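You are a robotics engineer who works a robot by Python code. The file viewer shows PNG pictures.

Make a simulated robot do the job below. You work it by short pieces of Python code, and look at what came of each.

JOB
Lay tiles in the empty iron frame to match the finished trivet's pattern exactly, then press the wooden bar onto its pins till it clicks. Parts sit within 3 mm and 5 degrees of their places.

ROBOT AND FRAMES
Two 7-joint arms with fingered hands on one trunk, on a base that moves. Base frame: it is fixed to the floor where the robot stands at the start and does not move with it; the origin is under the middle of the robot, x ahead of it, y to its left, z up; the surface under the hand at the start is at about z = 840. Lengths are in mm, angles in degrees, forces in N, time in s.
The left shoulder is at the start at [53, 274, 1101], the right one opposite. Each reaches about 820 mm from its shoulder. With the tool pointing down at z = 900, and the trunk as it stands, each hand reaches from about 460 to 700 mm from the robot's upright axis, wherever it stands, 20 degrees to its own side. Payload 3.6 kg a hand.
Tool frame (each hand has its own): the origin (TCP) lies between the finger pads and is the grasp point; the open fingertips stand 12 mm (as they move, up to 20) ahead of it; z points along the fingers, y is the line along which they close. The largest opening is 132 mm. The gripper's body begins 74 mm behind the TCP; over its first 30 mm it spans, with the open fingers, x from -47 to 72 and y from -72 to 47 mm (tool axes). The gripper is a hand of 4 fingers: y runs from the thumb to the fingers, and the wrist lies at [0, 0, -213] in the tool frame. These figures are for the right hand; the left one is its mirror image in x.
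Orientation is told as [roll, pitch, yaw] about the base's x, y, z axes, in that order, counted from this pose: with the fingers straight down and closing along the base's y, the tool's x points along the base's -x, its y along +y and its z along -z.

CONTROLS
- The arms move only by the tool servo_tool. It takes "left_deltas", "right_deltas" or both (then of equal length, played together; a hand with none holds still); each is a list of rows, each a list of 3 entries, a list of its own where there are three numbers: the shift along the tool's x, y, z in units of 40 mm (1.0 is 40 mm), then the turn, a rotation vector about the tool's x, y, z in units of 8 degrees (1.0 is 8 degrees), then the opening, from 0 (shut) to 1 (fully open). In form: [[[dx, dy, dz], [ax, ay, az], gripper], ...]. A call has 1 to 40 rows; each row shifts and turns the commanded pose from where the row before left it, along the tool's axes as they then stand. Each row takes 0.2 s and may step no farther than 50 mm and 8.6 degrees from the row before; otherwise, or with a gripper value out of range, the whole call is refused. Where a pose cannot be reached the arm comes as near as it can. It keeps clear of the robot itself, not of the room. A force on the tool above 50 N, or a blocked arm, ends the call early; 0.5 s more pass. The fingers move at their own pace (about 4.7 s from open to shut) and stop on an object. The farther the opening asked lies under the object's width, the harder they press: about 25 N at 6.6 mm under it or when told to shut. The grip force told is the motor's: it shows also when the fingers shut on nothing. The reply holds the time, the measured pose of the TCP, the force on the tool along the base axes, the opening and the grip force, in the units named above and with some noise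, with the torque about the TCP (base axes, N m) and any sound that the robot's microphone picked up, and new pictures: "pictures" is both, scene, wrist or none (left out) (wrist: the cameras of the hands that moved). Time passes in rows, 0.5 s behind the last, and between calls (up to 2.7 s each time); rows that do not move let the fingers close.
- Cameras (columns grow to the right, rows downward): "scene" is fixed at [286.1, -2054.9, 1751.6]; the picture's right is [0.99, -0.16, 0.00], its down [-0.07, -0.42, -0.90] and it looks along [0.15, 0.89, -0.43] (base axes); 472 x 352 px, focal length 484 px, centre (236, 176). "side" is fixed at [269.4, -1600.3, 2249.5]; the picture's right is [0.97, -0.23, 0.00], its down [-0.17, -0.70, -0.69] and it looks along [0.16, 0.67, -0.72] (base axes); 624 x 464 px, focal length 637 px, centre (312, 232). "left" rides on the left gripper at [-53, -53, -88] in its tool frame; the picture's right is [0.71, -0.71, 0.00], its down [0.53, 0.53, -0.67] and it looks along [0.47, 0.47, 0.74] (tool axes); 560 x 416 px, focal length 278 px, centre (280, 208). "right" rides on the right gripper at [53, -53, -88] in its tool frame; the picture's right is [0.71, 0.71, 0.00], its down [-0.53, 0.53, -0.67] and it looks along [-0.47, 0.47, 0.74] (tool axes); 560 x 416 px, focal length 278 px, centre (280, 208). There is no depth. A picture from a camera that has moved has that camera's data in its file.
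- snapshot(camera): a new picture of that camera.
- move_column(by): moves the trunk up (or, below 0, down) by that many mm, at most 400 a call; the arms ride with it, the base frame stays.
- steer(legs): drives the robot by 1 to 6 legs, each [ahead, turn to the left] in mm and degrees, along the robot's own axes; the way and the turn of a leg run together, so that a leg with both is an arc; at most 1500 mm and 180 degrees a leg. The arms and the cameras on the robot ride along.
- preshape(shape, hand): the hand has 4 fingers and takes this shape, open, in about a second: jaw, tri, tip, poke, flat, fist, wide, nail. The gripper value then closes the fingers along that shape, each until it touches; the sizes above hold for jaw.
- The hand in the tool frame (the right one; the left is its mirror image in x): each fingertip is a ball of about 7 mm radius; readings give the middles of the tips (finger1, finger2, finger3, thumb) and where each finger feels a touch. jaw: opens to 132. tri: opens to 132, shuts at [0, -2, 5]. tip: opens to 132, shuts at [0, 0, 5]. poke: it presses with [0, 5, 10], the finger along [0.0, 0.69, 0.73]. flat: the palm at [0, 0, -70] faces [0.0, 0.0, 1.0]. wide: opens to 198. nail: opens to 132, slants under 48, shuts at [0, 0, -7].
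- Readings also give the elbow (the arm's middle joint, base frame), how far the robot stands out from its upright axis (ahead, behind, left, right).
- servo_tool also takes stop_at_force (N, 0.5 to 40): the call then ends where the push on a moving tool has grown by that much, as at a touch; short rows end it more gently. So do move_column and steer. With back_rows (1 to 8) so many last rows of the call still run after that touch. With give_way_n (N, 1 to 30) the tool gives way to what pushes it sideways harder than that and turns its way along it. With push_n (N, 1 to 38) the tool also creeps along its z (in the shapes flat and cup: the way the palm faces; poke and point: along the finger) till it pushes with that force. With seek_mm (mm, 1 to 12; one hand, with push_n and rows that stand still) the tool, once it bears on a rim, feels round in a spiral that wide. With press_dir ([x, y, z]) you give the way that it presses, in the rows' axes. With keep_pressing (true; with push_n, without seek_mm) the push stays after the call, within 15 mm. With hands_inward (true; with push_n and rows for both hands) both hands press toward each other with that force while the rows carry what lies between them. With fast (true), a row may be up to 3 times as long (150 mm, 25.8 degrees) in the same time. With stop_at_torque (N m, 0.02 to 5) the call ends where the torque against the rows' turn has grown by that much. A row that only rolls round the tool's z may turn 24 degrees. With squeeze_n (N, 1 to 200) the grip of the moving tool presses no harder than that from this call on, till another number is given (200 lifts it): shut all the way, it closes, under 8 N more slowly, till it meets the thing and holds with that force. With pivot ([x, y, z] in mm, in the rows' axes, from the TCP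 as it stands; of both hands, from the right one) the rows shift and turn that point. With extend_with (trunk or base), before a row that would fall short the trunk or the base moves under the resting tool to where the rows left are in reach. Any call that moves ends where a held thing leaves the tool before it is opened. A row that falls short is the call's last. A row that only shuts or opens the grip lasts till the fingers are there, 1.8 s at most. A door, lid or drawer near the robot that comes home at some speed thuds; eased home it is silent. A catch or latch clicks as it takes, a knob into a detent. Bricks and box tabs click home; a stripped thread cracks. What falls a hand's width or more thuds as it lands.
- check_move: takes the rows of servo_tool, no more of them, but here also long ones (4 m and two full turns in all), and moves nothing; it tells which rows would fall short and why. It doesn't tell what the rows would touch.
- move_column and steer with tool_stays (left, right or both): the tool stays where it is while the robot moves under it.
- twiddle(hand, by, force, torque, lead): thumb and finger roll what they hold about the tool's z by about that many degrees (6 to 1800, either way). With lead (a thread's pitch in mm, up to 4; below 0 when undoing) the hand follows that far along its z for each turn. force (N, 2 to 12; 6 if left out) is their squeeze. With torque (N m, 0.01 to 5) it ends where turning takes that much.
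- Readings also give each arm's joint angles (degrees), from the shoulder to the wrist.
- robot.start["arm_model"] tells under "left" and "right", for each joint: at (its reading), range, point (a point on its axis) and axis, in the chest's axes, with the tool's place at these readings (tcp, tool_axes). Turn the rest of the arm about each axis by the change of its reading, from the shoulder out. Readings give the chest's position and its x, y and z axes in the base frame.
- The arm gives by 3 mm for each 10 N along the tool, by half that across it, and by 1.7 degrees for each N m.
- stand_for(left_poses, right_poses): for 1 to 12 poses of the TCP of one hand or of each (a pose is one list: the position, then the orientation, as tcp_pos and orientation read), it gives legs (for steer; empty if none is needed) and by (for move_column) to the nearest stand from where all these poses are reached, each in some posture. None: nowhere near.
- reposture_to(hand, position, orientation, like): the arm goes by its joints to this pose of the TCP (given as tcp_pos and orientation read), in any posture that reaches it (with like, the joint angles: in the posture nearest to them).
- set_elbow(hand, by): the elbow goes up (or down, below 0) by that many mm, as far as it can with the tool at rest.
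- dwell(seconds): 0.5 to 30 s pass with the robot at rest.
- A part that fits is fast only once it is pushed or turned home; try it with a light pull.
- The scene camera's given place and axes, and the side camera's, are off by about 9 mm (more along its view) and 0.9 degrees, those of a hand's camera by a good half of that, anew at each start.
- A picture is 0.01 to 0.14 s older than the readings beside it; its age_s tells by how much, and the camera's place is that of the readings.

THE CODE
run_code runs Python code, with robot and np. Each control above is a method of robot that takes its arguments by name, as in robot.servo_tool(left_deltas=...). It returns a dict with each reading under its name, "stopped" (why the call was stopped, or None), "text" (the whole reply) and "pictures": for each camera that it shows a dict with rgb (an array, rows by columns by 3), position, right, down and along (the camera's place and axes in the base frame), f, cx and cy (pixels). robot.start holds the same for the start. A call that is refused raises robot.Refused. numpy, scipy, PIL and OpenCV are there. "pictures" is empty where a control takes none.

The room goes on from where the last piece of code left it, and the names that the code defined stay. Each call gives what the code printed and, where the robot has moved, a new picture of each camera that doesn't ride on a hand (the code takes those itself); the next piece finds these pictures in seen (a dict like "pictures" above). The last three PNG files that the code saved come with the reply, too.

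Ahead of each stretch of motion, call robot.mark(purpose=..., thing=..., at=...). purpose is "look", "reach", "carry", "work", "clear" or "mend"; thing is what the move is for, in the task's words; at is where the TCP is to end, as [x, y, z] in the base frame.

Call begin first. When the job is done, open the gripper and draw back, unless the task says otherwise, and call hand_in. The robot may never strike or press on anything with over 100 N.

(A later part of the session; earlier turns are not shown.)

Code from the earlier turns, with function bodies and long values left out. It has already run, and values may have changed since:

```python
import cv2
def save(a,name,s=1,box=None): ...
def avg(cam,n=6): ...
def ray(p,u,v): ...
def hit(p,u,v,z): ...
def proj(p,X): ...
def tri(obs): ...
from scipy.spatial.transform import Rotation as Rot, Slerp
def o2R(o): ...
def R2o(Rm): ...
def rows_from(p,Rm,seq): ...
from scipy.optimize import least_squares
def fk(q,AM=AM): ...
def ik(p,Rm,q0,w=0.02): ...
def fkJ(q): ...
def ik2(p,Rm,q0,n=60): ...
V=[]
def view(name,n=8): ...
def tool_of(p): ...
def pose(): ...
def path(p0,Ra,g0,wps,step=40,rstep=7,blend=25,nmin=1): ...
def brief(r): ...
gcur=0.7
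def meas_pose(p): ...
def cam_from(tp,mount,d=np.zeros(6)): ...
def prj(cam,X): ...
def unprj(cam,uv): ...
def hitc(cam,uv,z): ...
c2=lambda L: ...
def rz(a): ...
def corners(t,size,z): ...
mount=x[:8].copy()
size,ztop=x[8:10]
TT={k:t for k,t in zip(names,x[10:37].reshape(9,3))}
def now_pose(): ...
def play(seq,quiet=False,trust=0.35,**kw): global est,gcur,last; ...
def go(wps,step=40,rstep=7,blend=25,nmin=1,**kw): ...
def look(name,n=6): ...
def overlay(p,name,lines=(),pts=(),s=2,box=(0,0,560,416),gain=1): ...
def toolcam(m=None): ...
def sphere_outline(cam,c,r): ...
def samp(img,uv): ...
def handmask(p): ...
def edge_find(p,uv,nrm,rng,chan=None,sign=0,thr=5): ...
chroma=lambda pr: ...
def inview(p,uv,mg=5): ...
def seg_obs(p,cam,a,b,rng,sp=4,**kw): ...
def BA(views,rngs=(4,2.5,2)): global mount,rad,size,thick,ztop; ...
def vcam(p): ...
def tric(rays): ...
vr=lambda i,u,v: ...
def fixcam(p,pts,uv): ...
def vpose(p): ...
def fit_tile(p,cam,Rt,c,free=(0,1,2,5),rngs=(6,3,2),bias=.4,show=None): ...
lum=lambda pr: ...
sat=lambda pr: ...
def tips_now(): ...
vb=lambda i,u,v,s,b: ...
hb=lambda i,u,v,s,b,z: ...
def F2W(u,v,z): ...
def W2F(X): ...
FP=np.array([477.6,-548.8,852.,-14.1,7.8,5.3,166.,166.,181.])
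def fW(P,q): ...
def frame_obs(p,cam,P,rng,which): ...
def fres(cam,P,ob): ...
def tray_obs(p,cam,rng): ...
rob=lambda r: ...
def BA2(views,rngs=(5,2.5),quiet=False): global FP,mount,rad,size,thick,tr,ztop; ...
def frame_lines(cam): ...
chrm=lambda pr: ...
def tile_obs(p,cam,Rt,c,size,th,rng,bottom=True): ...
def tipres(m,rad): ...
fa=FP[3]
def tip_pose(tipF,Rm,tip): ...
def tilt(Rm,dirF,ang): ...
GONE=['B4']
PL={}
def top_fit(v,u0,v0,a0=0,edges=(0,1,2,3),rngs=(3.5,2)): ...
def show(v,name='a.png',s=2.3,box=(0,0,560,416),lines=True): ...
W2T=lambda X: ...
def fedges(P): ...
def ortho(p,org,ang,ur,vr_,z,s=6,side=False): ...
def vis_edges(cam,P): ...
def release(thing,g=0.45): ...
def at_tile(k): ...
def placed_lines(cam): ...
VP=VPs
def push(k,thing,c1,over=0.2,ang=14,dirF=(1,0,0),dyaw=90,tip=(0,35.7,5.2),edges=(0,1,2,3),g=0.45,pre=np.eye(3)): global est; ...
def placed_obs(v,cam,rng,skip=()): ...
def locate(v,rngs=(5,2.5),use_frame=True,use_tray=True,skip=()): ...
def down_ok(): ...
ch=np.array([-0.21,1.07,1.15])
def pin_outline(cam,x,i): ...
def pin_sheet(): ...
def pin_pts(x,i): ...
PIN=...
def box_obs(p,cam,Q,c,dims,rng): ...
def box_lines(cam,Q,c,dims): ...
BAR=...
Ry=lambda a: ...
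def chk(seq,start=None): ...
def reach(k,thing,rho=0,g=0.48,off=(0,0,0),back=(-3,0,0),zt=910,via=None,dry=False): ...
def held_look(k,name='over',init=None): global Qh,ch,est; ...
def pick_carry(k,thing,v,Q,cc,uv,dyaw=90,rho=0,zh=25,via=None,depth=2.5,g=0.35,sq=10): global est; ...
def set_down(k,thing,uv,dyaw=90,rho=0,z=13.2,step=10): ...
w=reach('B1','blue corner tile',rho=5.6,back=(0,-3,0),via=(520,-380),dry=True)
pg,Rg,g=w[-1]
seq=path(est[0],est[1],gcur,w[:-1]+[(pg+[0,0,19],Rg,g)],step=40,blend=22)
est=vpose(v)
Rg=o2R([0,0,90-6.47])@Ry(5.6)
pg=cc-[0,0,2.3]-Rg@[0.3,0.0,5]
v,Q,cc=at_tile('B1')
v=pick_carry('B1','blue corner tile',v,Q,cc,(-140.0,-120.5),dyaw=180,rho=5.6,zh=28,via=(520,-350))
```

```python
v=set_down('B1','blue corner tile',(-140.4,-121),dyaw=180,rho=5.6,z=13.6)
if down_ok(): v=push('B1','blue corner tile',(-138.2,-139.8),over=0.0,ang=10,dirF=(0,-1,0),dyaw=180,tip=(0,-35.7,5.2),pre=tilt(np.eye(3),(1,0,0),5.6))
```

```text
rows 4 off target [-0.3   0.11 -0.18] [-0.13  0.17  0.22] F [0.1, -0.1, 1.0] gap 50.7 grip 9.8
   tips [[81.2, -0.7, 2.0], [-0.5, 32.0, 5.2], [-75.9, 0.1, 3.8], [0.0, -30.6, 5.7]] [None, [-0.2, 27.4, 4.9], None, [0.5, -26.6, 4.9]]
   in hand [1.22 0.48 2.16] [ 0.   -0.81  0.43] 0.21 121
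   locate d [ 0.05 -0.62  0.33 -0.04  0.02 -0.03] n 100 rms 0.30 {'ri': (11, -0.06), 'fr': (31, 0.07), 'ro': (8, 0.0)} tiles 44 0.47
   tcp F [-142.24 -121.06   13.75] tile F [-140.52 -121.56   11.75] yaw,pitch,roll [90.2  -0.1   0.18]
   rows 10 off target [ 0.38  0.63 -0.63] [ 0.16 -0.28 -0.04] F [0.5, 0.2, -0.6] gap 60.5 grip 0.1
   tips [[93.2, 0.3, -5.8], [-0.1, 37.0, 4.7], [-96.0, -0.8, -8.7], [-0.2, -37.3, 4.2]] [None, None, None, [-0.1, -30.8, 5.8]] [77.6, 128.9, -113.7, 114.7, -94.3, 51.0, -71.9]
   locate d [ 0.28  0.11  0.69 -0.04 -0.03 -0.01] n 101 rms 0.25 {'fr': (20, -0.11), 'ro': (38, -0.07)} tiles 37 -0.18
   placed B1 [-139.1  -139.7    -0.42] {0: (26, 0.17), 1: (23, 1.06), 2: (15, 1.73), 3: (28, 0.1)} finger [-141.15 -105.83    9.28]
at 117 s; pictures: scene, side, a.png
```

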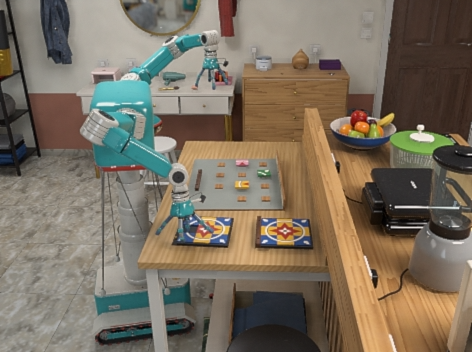

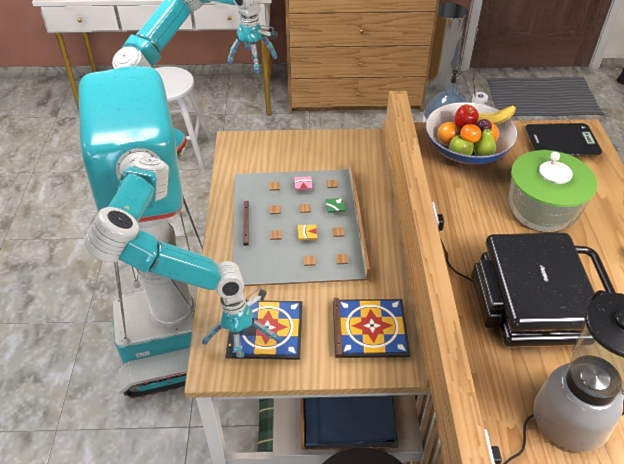

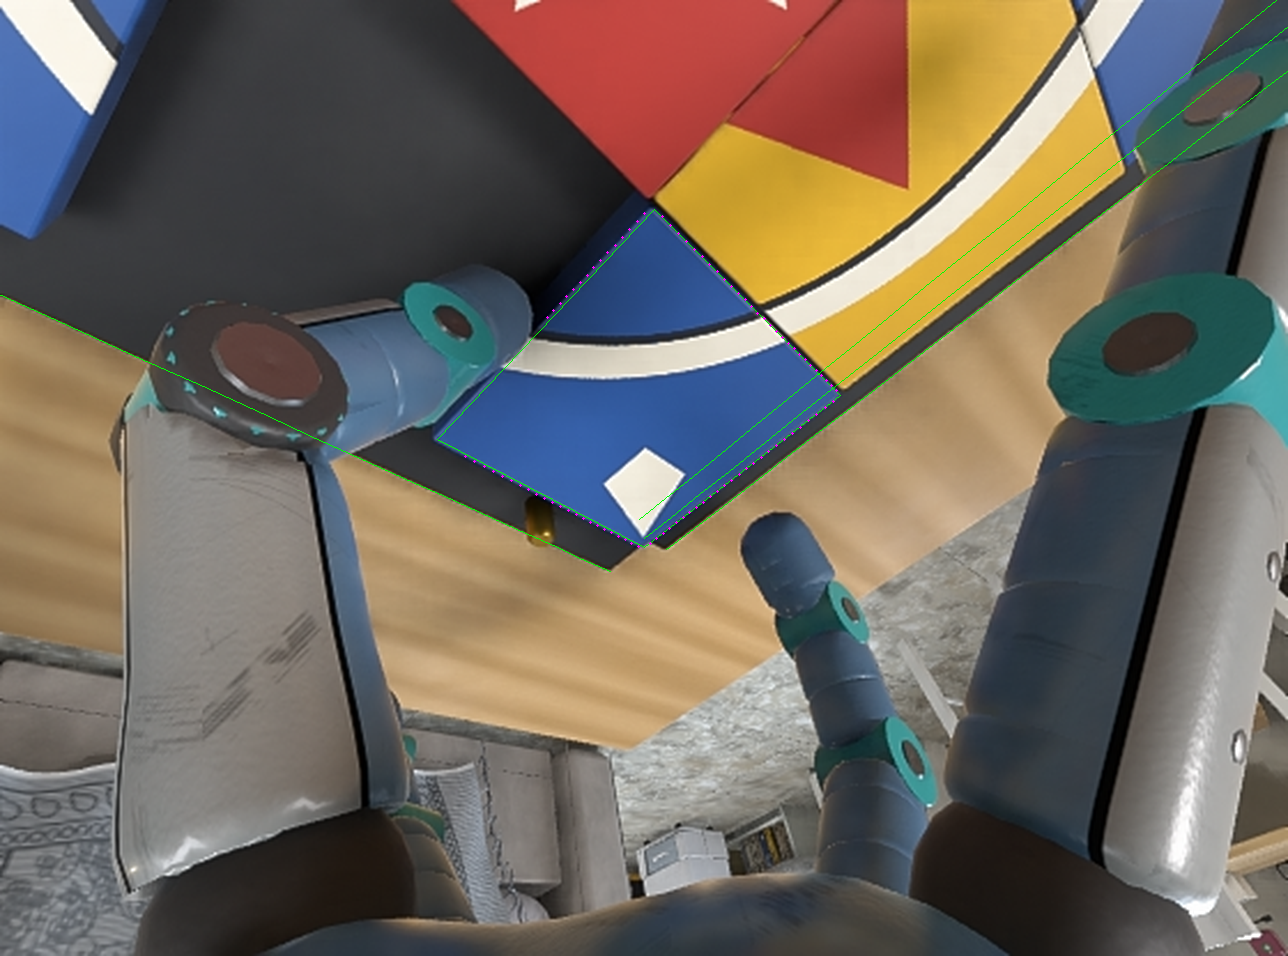

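```python
p=[q for q in V if q['name']=='atB3'][0];t=TT['Y3']
Q,cc,e,n=fit_tile(p,vcam(p),rz(t[2]),np.array([t[0],t[1],ztop]),free=(0,1,5),bias=0,rngs=(5,3,2));print(t,cc,Rot.from_matrix(Q).as_rotvec(degrees=True),e,n)
v,Q,cc=reach('Y3','yellow edge tile',g=0.51,back=(0,3,0),via=(440,-480))
Rp=o2R([0,0,90+fa]);Rt=tilt(Rp,(1,0,0),14)
print(chk([(est[0]+[0,0,40],est[1],.4),(np.array([450,-450,912]),Rp,.4),(F2W(-176,-83.6,54),Rp,.4),(F2W(-176,-83.6,13),Rp,.4),(F2W(-178,-83.6,22),Rt,.4),(F2W(-138,-83.6,22),Rt,.4),(F2W(-141,-83.6,52),Rt,.4)]))
```

```text
[ 558.06 -292.95   -7.55] [ 531.5  -452.94  863.25] [ 0.    0.   -9.24] 0.04 5
   rows 16 off target [-1.9  -1.61 -1.08] [-0.08  0.31 -0.03] F [-0.6, 0.1, -0.7] gap 67.8 grip 0.0
   tips [[91.9, -0.2, -5.9], [0.0, 40.1, 5.1], [-96.0, -0.8, -8.7], [-0.7, -40.0, 4.5]] None
   locate d [-0.    0.73  0.84  0.02  0.01  0.03] n 83 rms 0.74 {} tiles 0 
   tile [ 558.48 -295.76  864.22] -9.64 was [ 558.06 -292.95   -7.55] 0.08 150 | in tool [ 1.6  -2.57  2.28] hand [ 0.31  0.1  82.46]
every row is in reach
at 120 s; pictures: scene, side, a.png
```

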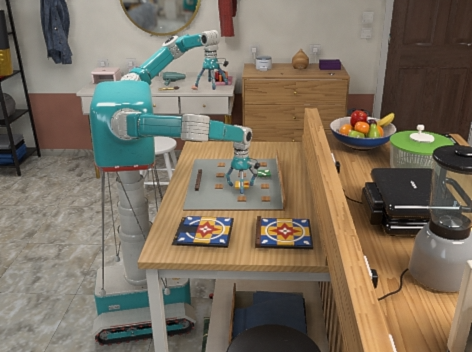

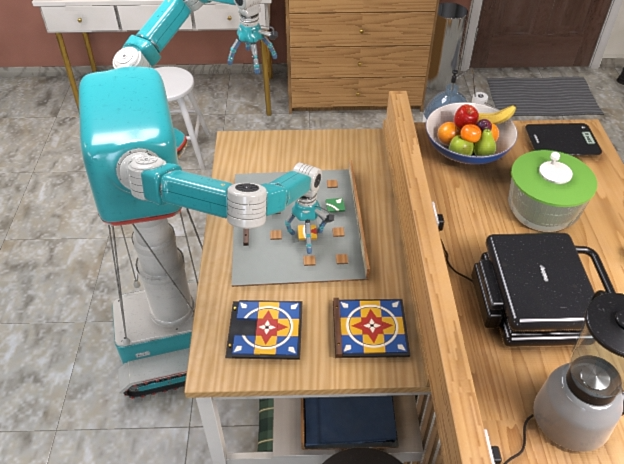

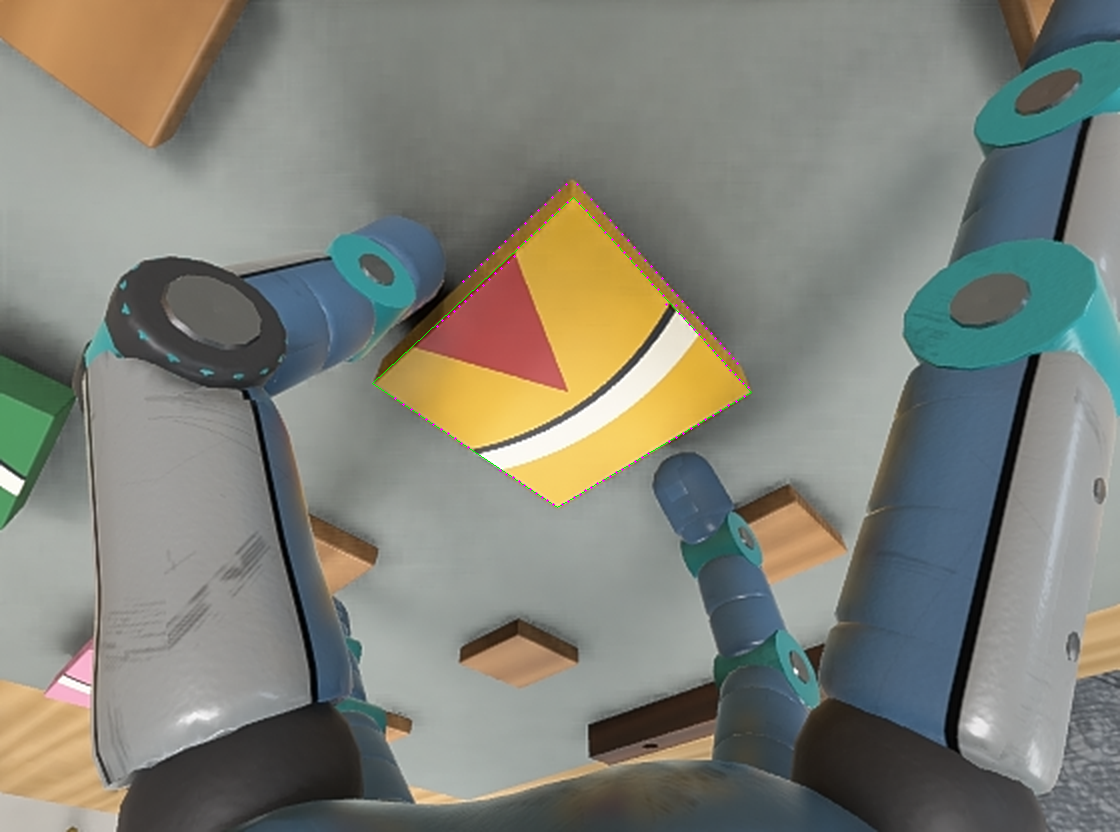

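```python
v=pick_carry('Y3','yellow edge tile',v,Q,cc,(-176,-83.2),zh=26,via=(440,-470))
print(top_fit(v,*PL['B1'],edges=(1,2,3)));show(v,'b.png')
```

```text
rows 16 off target [-0.85 -0.79 -2.38] [-0.16 -0.23 -0.07] F [1.0, 0.5, -0.5] gap 51.7 grip 10.2
   tips [[74.7, 0.1, 4.0], [0.3, 32.0, 5.0], [-74.9, 0.0, 3.3], [0.2, -31.2, 5.1]] [None, [0.2, 27.9, 4.7], None, [0.7, -27.7, 4.4]]
   in hand [0.62 0.77 2.34] [-0.05 -0.35  0.18] 0.1 123
   locate d [ 0.66 -0.29 -1.13  0.04  0.    0.07] n 76 rms 0.48 {'lo': (1, 2.76), 'fr': (7, 0.56)} tiles 62 0.2
   tcp F [-175.92  -84.3    22.49] tile F [-176.68  -84.92   20.14] yaw,pitch,roll [-0.18 -0.2   0.29]
(array([-139.31, -139.85,    0.09]), {1: (47, -0.0), 2: (27, 0.02)})
at 125 s; pictures: scene, side, a.png, b.png
```

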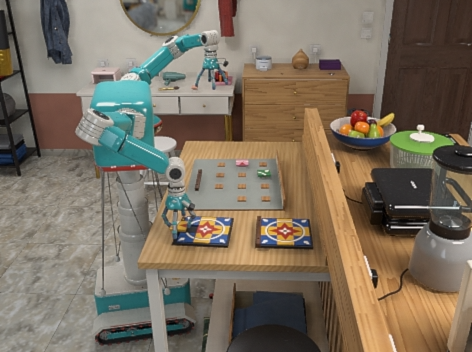

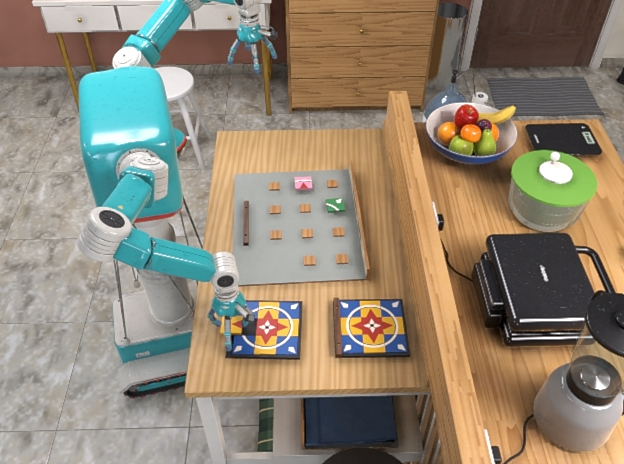

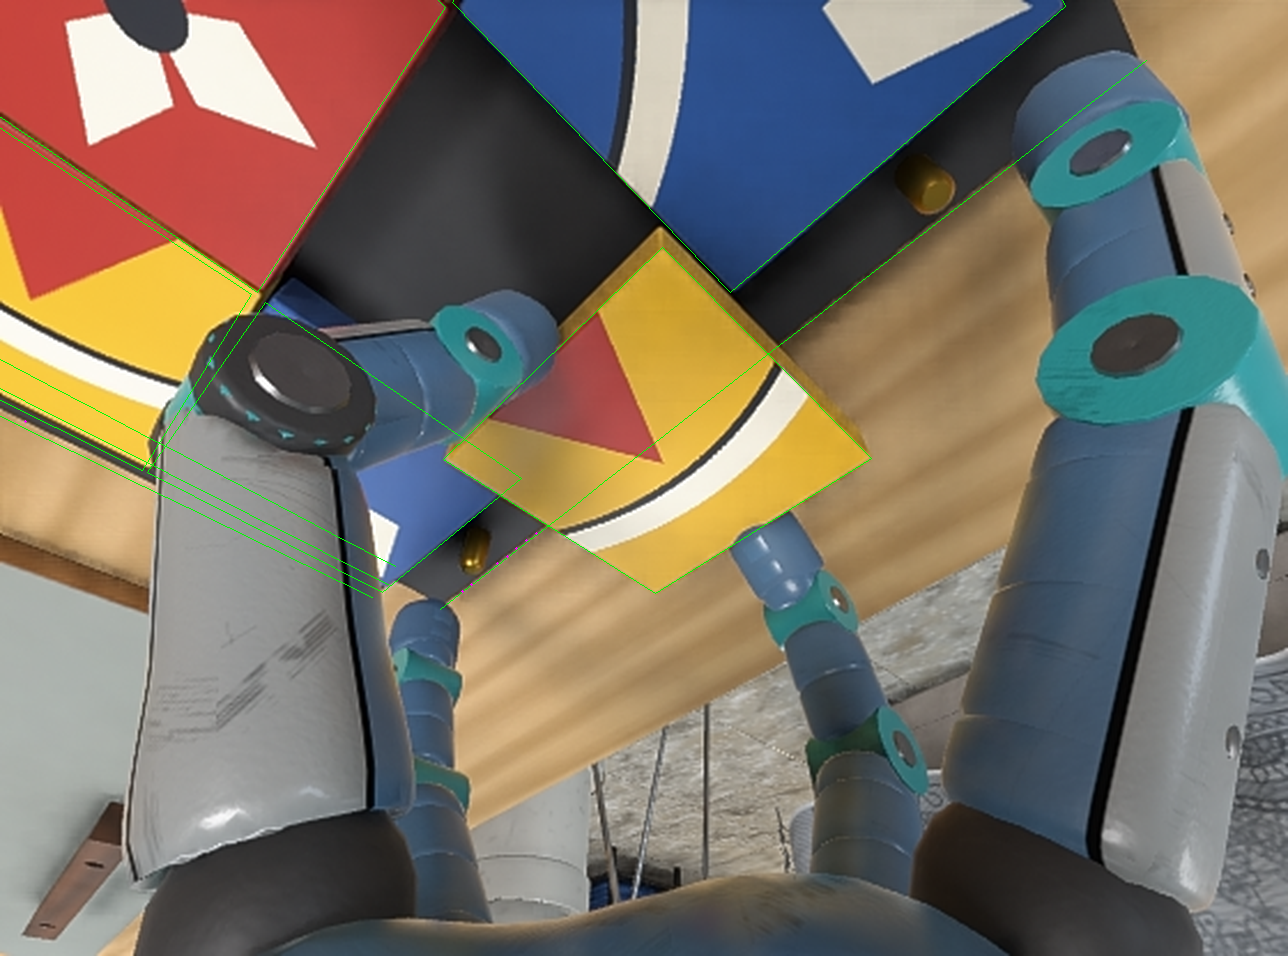

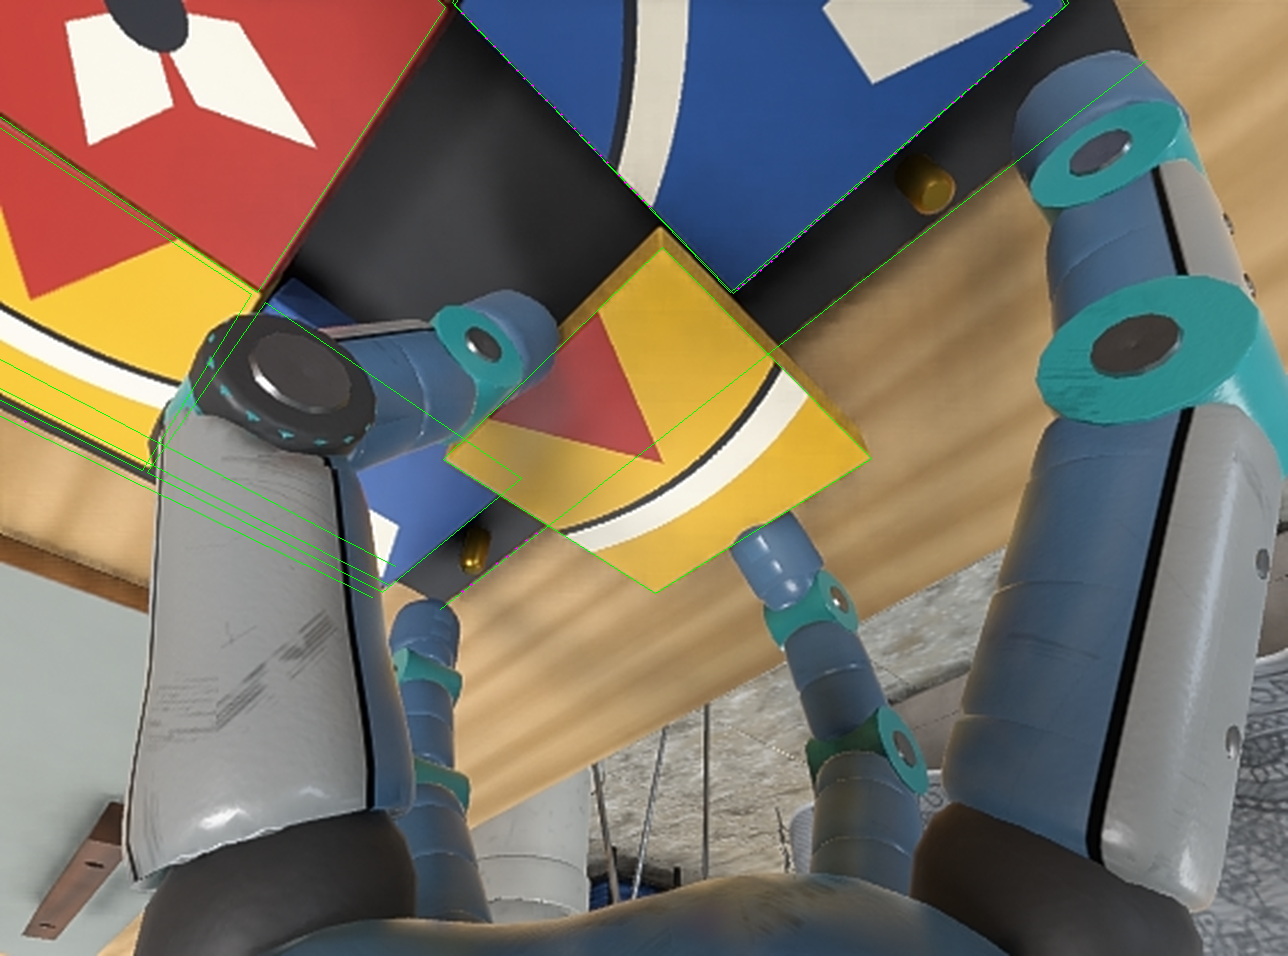

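```python
def frame_obs(p,cam,P,rng,which):
    E=fedges(P);out=[]
    for k in which:
        a,b=[fW(P,q) for q in E[k]]
        for j in range(4):
            s0,s1=j/4,(j+1)/4
            for s_,e,nr in seg_obs(p,cam,a+(b-a)*s0,a+(b-a)*s1,rng,chan=lum,thr=4,sp=5):
                c1,c2_=samp(p['rgb'],np.array([e-nr*2.2,e+nr*2.2]))
                dark=lambda c:c.max()<125 and c.max()-c.min()<16
                wood=lambda c:c[0]>80 and c[0]>c[1]>c[2] and 22<sat(c)<60
                ok=(dark(c1) and wood(c2_)) or (dark(c2_) and wood(c1)) if k in('bo','lo','ro','fr') else dark(c1) and dark(c2_)
                if ok and k in('li','lf'):
                    up=prj(cam,a+(b-a)*(s0+s_/4)+[0,0,1])-prj(cam,a+(b-a)*(s0+s_/4))
                    ok=((lum(c2_)-lum(c1))*(up@nr)>0)==(k=='li')
                if ok: out.append((k,s0+s_/4,e,nr))
    return out
def pin_obs(p,cam,i,rng):
    X=pin_pts(PIN,i);uv=prj(cam,X);h=cv2.convexHull(uv.astype(np.float32),returnPoints=False)[:,0];h=np.r_[h,h[:1]]
    o=uv[h];L=np.r_[0,np.cumsum(np.linalg.norm(np.diff(o,axis=0),axis=1))];out=[]
    for s_ in np.arange(0,L[-1],2):
        j=min(np.searchsorted(L,s_,side='right')-1,len(o)-2);w=(s_-L[j])/(L[j+1]-L[j]);tg=(o[j+1]-o[j])/(L[j+1]-L[j]);nr=np.array([-tg[1],tg[0]])
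        e=edge_find(p,o[j]*(1-w)+o[j+1]*w,nr,rng,chan=lambda pr:pr[...,2],thr=8)
        if e is not None: out.append((X[h[j]]*(1-w)+X[h[j+1]]*w,e,nr))
    return out
def locate2(v,pins=(0,1),rngs=(4,2.5,2),keep=('fr','lo','ro','bo')):
    for rng in rngs:
        cam=vcam(v);of=frame_obs(v,cam,FP,rng,[k for k in vis_edges(cam,FP) if k in keep])
        op=[np.array(z) for z in zip(*sum([pin_obs(v,cam,i,rng) for i in pins],[]))]
        pres=lambda c:((prj(c,op[0])-op[1])*op[2]).sum(1) if op else np.zeros(0)
        def f(d):
            c=cam_from(v['tp'],mount,d)
            return np.r_[rob(np.r_[fres(c,FP,of),pres(c)]/max(.4,rng/6))*.6,d/VP]
        s=least_squares(f,v['d']);v['d']=s.x
    r=fres(vcam(v),FP,of)
    print('   locate2 d',s.x,'n',len(s.fun),'rms %.2f'%np.sqrt(np.mean(s.fun**2)),{k:(sum(o[0]==k for o in of),round(float(np.median([x for x,o in zip(r,of) if o[0]==k])),2)) for k in set(o[0] for o in of)})
    return of,op
v=V[-1];m0=v['mask'].copy();v['mask']=cv2.erode(m0,np.ones((7,7),np.uint8))
of,op=locate2(v);a,B=vpose(v);print('tcp',W2F(a),'tile',W2F(a+B@ch))
v['draw']=[(pin_outline(vcam(v),PIN,i),list(op[1])+[o[2] for o in of]) for i in (0,1)]+[(l,[]) for l in placed_lines(vcam(v))]
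print('B1',top_fit(v,*PL['B1'],edges=(1,2)));print('R',top_fit(v,*PL['R'],edges=(1,2)))
show(v,s=3,box=(40,0,460,280))
```

```text
locate2 d [ 0.8  -0.26  0.04  0.02 -0.04  0.03] n 86 rms 0.59 {'lo': (3, 0.46), 'fr': (25, -0.16)}
tcp [-175.79  -84.23   23.66] tile [-176.55  -84.85   21.31]
B1 (array([-139.73, -139.51,    0.02]), {1: (47, 0.0), 2: (35, 0.03)})
R (array([-83.63, -84.25,  -0.76]), {1: (33, 0.01), 2: (30, -0.02)})
at 125 s; pictures: a.png
```

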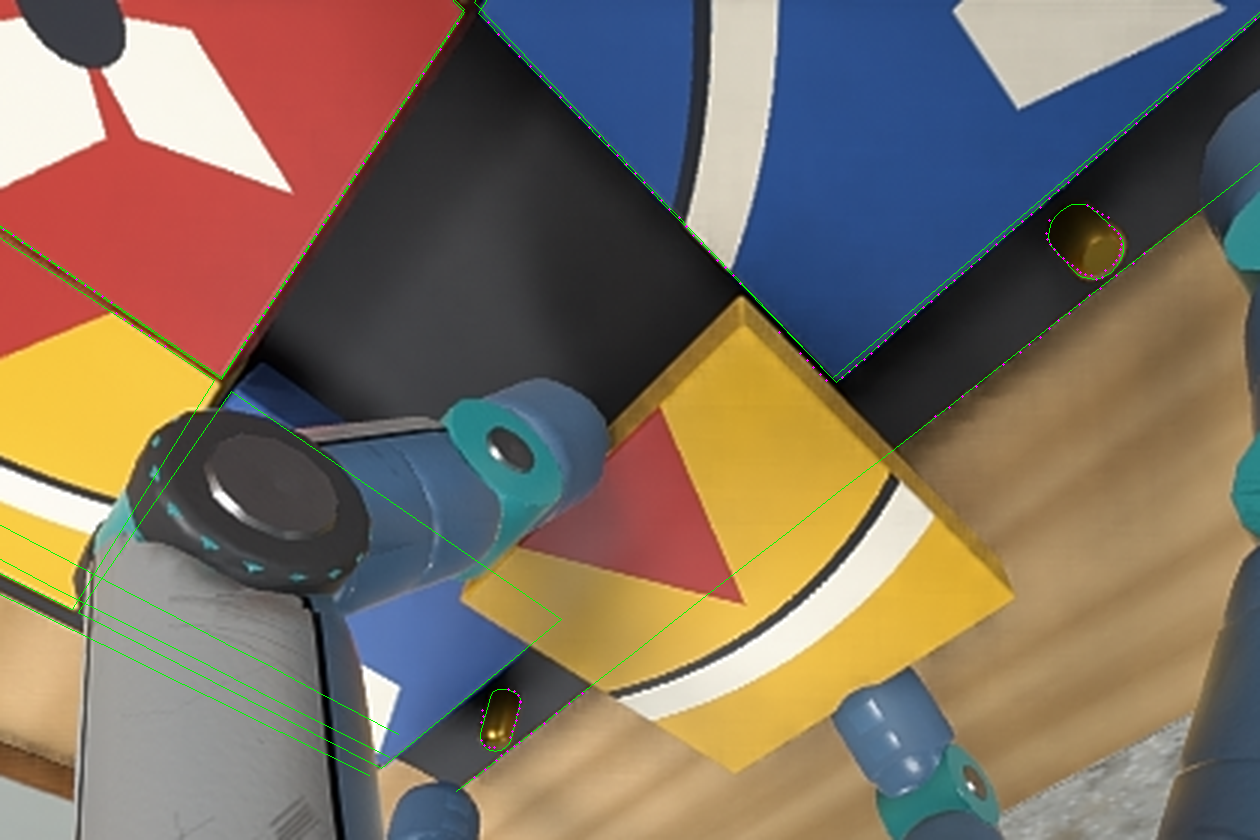

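```python
PL['B1']=np.array([-139.7,-139.55,0]);est=vpose(v)
v=set_down('Y3','yellow edge tile',(-177,-83.9),z=13.1,step=8)
locate2(v);est=vpose(v);print(W2F(est[0]+est[1]@ch))
```

```text
rows 4 off target [0.15 0.84 0.44] [0.18 0.15 0.1 ] F [-0.8, -0.2, 0.0] gap 51.7 grip 10.2
   tips [[74.7, 0.1, 4.0], [0.3, 32.0, 5.0], [-74.9, 0.0, 3.3], [0.2, -31.2, 5.1]] [None, [-0.2, 28.0, 5.8], None, [-0.9, -26.7, 4.8]]
   in hand [0.66 0.77 2.34] [-0.   0.4  0.1] 0.12 115
   locate d [-0.03 -0.45 -0.85  0.01  0.01 -0.  ] n 84 rms 0.28 {'fr': (23, 0.04)} tiles 55 0.08
   tcp F [-176.21  -82.87   12.69] tile F [-176.99  -83.49   10.34] yaw,pitch,roll [0.1  0.25 0.5 ]
   locate2 d [ 0.18 -0.29 -0.53 -0.   -0.    0.01] n 77 rms 0.55 {'fr': (23, -0.01)}
[-176.82  -83.29   10.66]
at 126 s; pictures: scene, side, a.png
```

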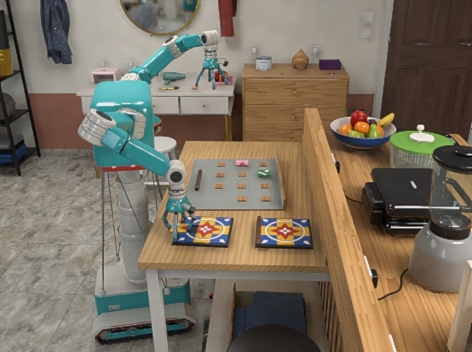

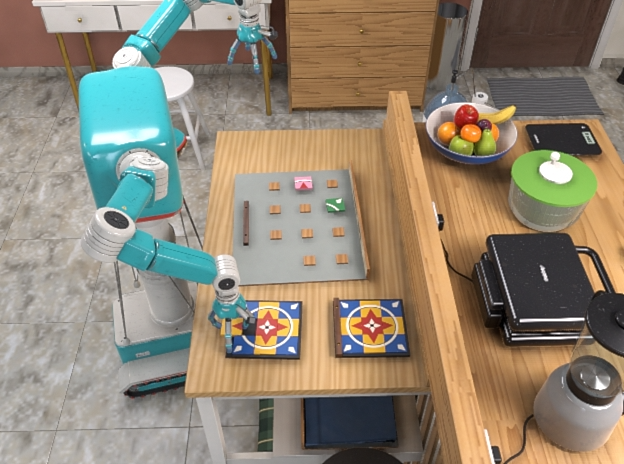

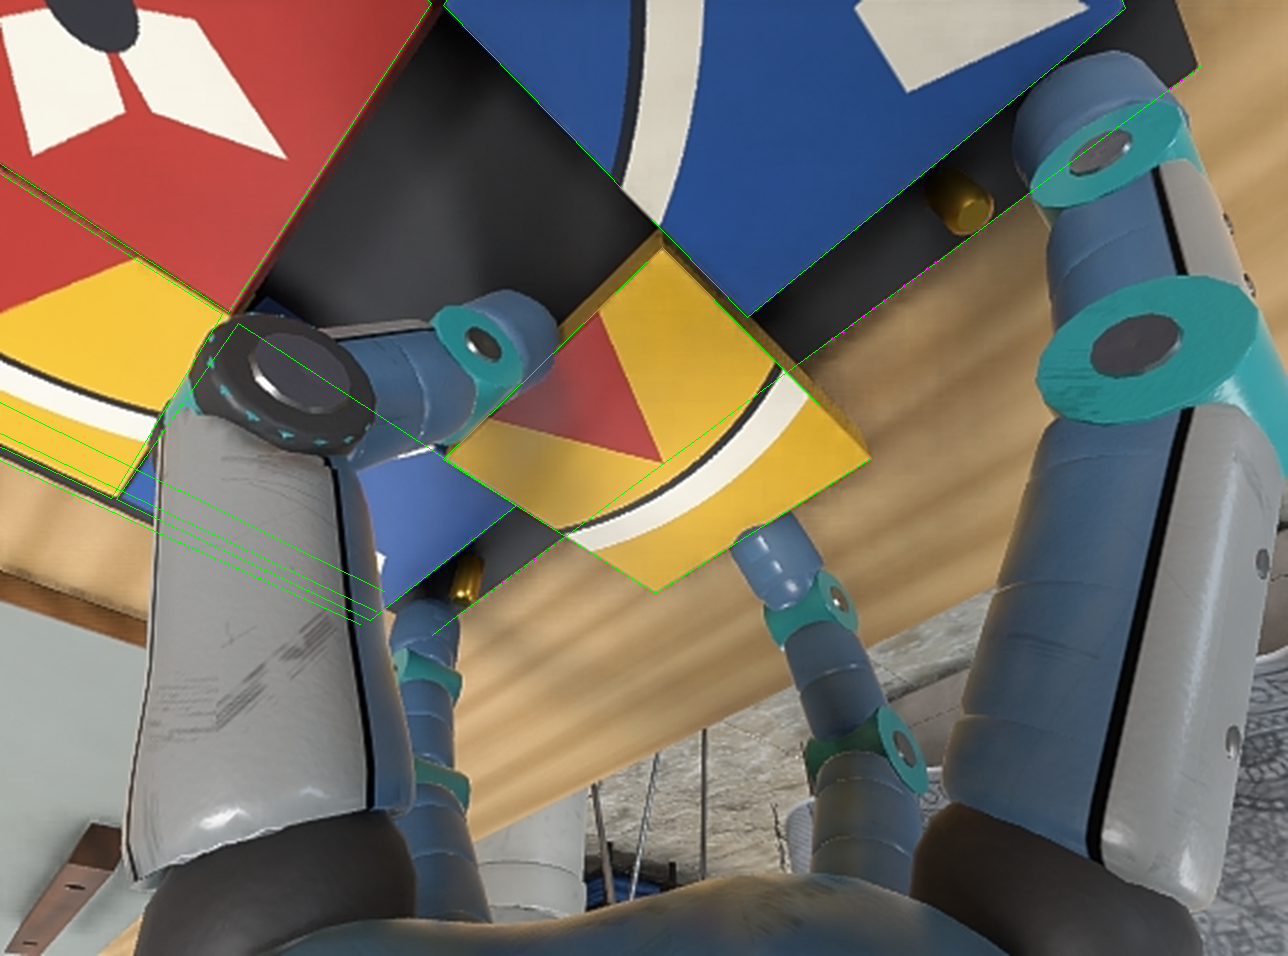

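```python
v=push('Y3','yellow edge tile',(-138.1,-83.8),over=0.5)
```

```text
rows 12 off target [ 0.4   0.28 -0.74] [-0.02 -0.3  -0.01] F [-0.7, 0.4, 0.5] gap 59.6 grip 0.1
   tips [[96.0, -0.6, -8.2], [0.6, 36.7, 5.4], [-95.3, -0.2, -8.2], [0.2, -36.3, 5.0]] [None, [0.1, 30.6, 7.8], None, None] [75.4, 132.8, -112.3, 122.6, -90.1, 39.8, 19.0]
   locate d [ 0.02 -0.06  1.58  0.02 -0.01  0.01] n 78 rms 0.38 {'lo': (14, 0.12), 'fr': (32, 0.06), 'ro': (3, -0.14)} tiles 23 0.0
   placed Y3 [-138.62  -84.12   -0.67] {0: (32, 0.15), 1: (17, -0.02), 2: (26, 0.44), 3: (25, 0.09)} finger [-170.23  -83.1     9.76]
at 130 s; pictures: scene, side, a.png
```

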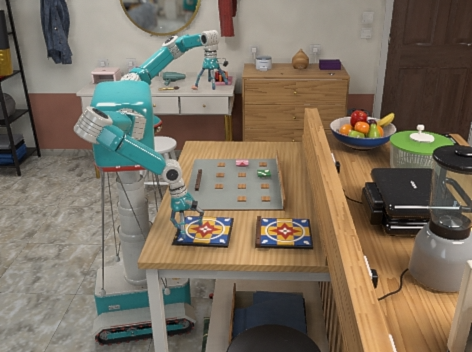

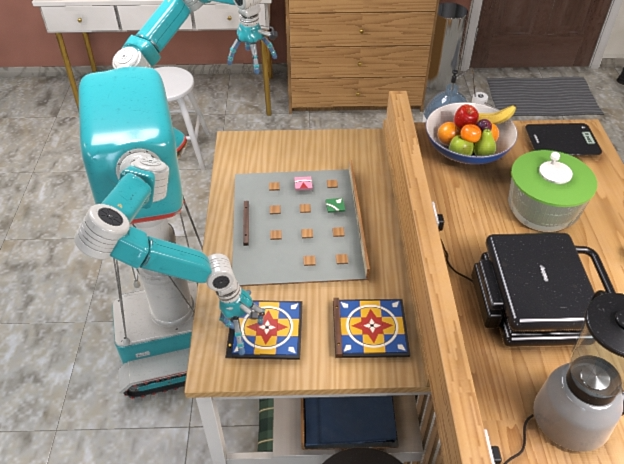

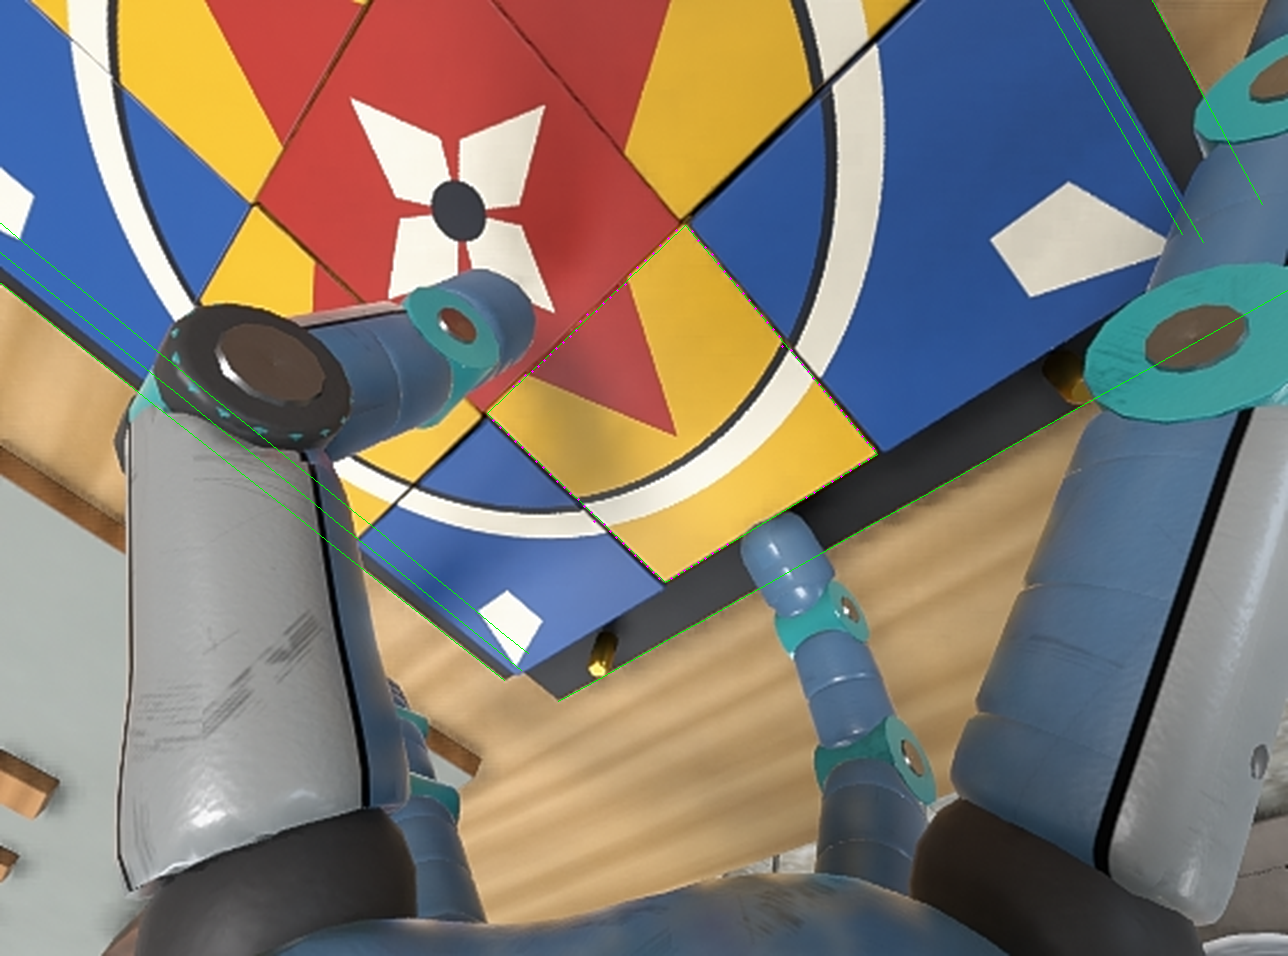

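```python
v=V[-1];locate2(v,pins=(0,));est=vpose(v)
for k,e in [('Y3',(0,1,2,3)),('B3',(1,2)),('B1',(1,2)),('R',(0,1,2,3))]: print(k,top_fit(v,*PL[k],edges=e))
Rb=o2R([0,0,45+BAR[2]]);Rbp=o2R([0,0,45+fa]);pb=np.array([BAR[0],BAR[1],BAR[3]+1.5]);pc=F2W((PIN[0]+PIN[2])/2,(PIN[1]+PIN[3])/2,0)
up=F2W(-142,-83,62);Rup=tilt(o2R([0,0,80+fa]),(1,0,0),6)
g=0.34
s1=path(est[0],est[1],gcur,[(est[0]+rz(fa)@[-3,0,8],est[1],gcur),(up,Rup,gcur)],step=30,blend=5)
s2=path(up,Rup,1,[([395,-440,912],o2R([0,0,52]),g),([410,-300,910],Rb,g),(pb+[0,0,42],Rb,g),(pb,Rb,g)],blend=40)
s3=path(pb,Rb,g,[(pb+[0,0,35],Rb,g),([412,-300,900],Rb,g),([385,-450,900],Rbp,g),(pc+[0,0,50],Rbp,g),(pc+[0,0,20],Rbp,g)],blend=40)
print(len(s1),len(s2),len(s3),chk((s1+s2+s3)[:40]))
```

```text
locate2 d [-0.11 -0.08  1.48  0.03 -0.03  0.04] n 75 rms 0.42 {'lo': (14, 0.23), 'fr': (33, -0.02), 'ro': (3, -0.11)}
Y3 (array([-138.69,  -84.2 ,   -0.64]), {0: (32, 0.14), 1: (17, -0.04), 2: (26, 0.38), 3: (25, -0.02)})
B3 (array([-139.18,  -28.34,   -0.96]), {1: (18, -0.01), 2: (11, -0.01)})
B1 (array([-139.83, -139.04,   -0.68]), {1: (18, 0.01), 2: (32, -0.0)})
R (array([-83.13, -84.16,  -1.38]), {0: (31, 0.05), 1: (19, 0.47), 3: (25, 0.26)})
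5 14 14 every row is in reach
at 130 s; pictures: scene, side
```

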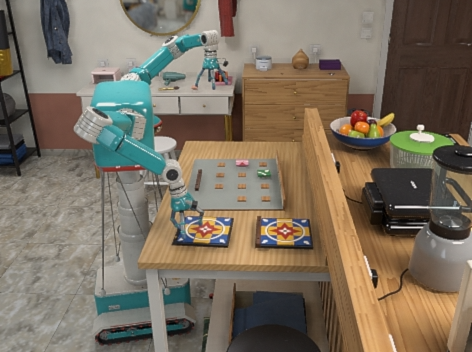

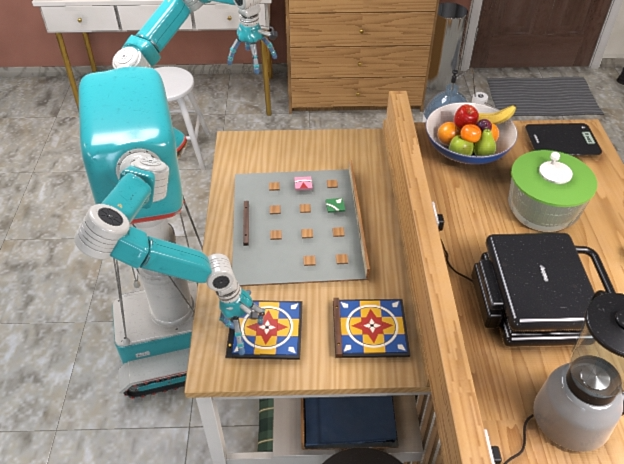

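```python
robot.mark(purpose='clear',thing='tiles',at=up.tolist())
play(s1,quiet=True)
robot.mark(purpose='reach',thing='wooden bar',at=pb.tolist())
last=robot.preshape(shape='jaw',hand='right');gcur=1.0;brief(last)
v=look('alltiles');v['gone']=list(GONE);locate(v,rngs=(7,4,2.5),use_tray=False);show(v,'b.png',lines=False,s=2)
s2=path(est[0],est[1],g,[([395,-440,912],o2R([0,0,52]),g),([410,-300,910],Rb,g),(pb+[0,0,42],Rb,g),(pb+[0,0,20],Rb,g)],blend=40)
play(s2)
v=look('preBar');v['gone']=list(GONE)
overlay(v,'a.png',box_lines(vcam(v),rz(BAR[2]),BAR[[0,1,3]],BAR[[5,4,6]]),s=2.3)
```

```text
rows 5 off target [-0.52  0.64 -1.11] [-0.01  0.4   0.05] F [0.0, 0.0, -0.2] gap 59.5 grip 0.1
t 132.1 stop None | tcp [ 319.97 -592.41  906.41] [-5.61 -0.82 65.76] | read [320.2, -592.0, 907.5] [-5.6, -0.9, 65.8] F [0.0, 0.7, -0.6] T [0.0, 0.04, 0.01] gap 128.4 grip 0.0
     right_fingertips: [[73.4, 0.5, 4.5], [-0.7, 71.4, 6.5], [-74.0, -0.4, 4.7], [-0.9, -72.7, 4.8]]
     right_joint angles: [78.6, 133.1, -104.8, 120.0, -81.3, 57.9, 24.4]
   locate d [ 0.18  0.27  0.52  0.02  0.   -0.  ] n 101 rms 0.21 {'lo': (19, 0.03), 'fr': (35, 0.07)} tiles 41 0.15
t 135.1 stop None | tcp [ 385.19 -207.16  882.25] [ 0.12  0.07 35.41] | read [384.7, -208.1, 883.4] [0.1, 0.2, 35.4] F [0.7, 0.0, 0.7] T [-0.03, -0.01, 0.03] gap 46.4 grip 0.0
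     right_fingertips: [[28.9, 0.2, 5.6], [-0.4, 29.5, 5.2], [-28.7, 0.5, 5.2], [-0.1, -30.2, 5.8]]
     right_joint angles: [86.0, 67.3, -89.8, 140.2, -95.9, 73.0, 147.2]
     right joints allow a turn about the tool's z of: [20.0, -320.0]
   rows 13 off target [ 0.89  0.59 -0.97] [ 0.01  0.18 -0.13] F [0.7, 0.0, 0.7] gap 46.4 grip 0.0
at 135 s; pictures: scene, side, b.png, a.png
```

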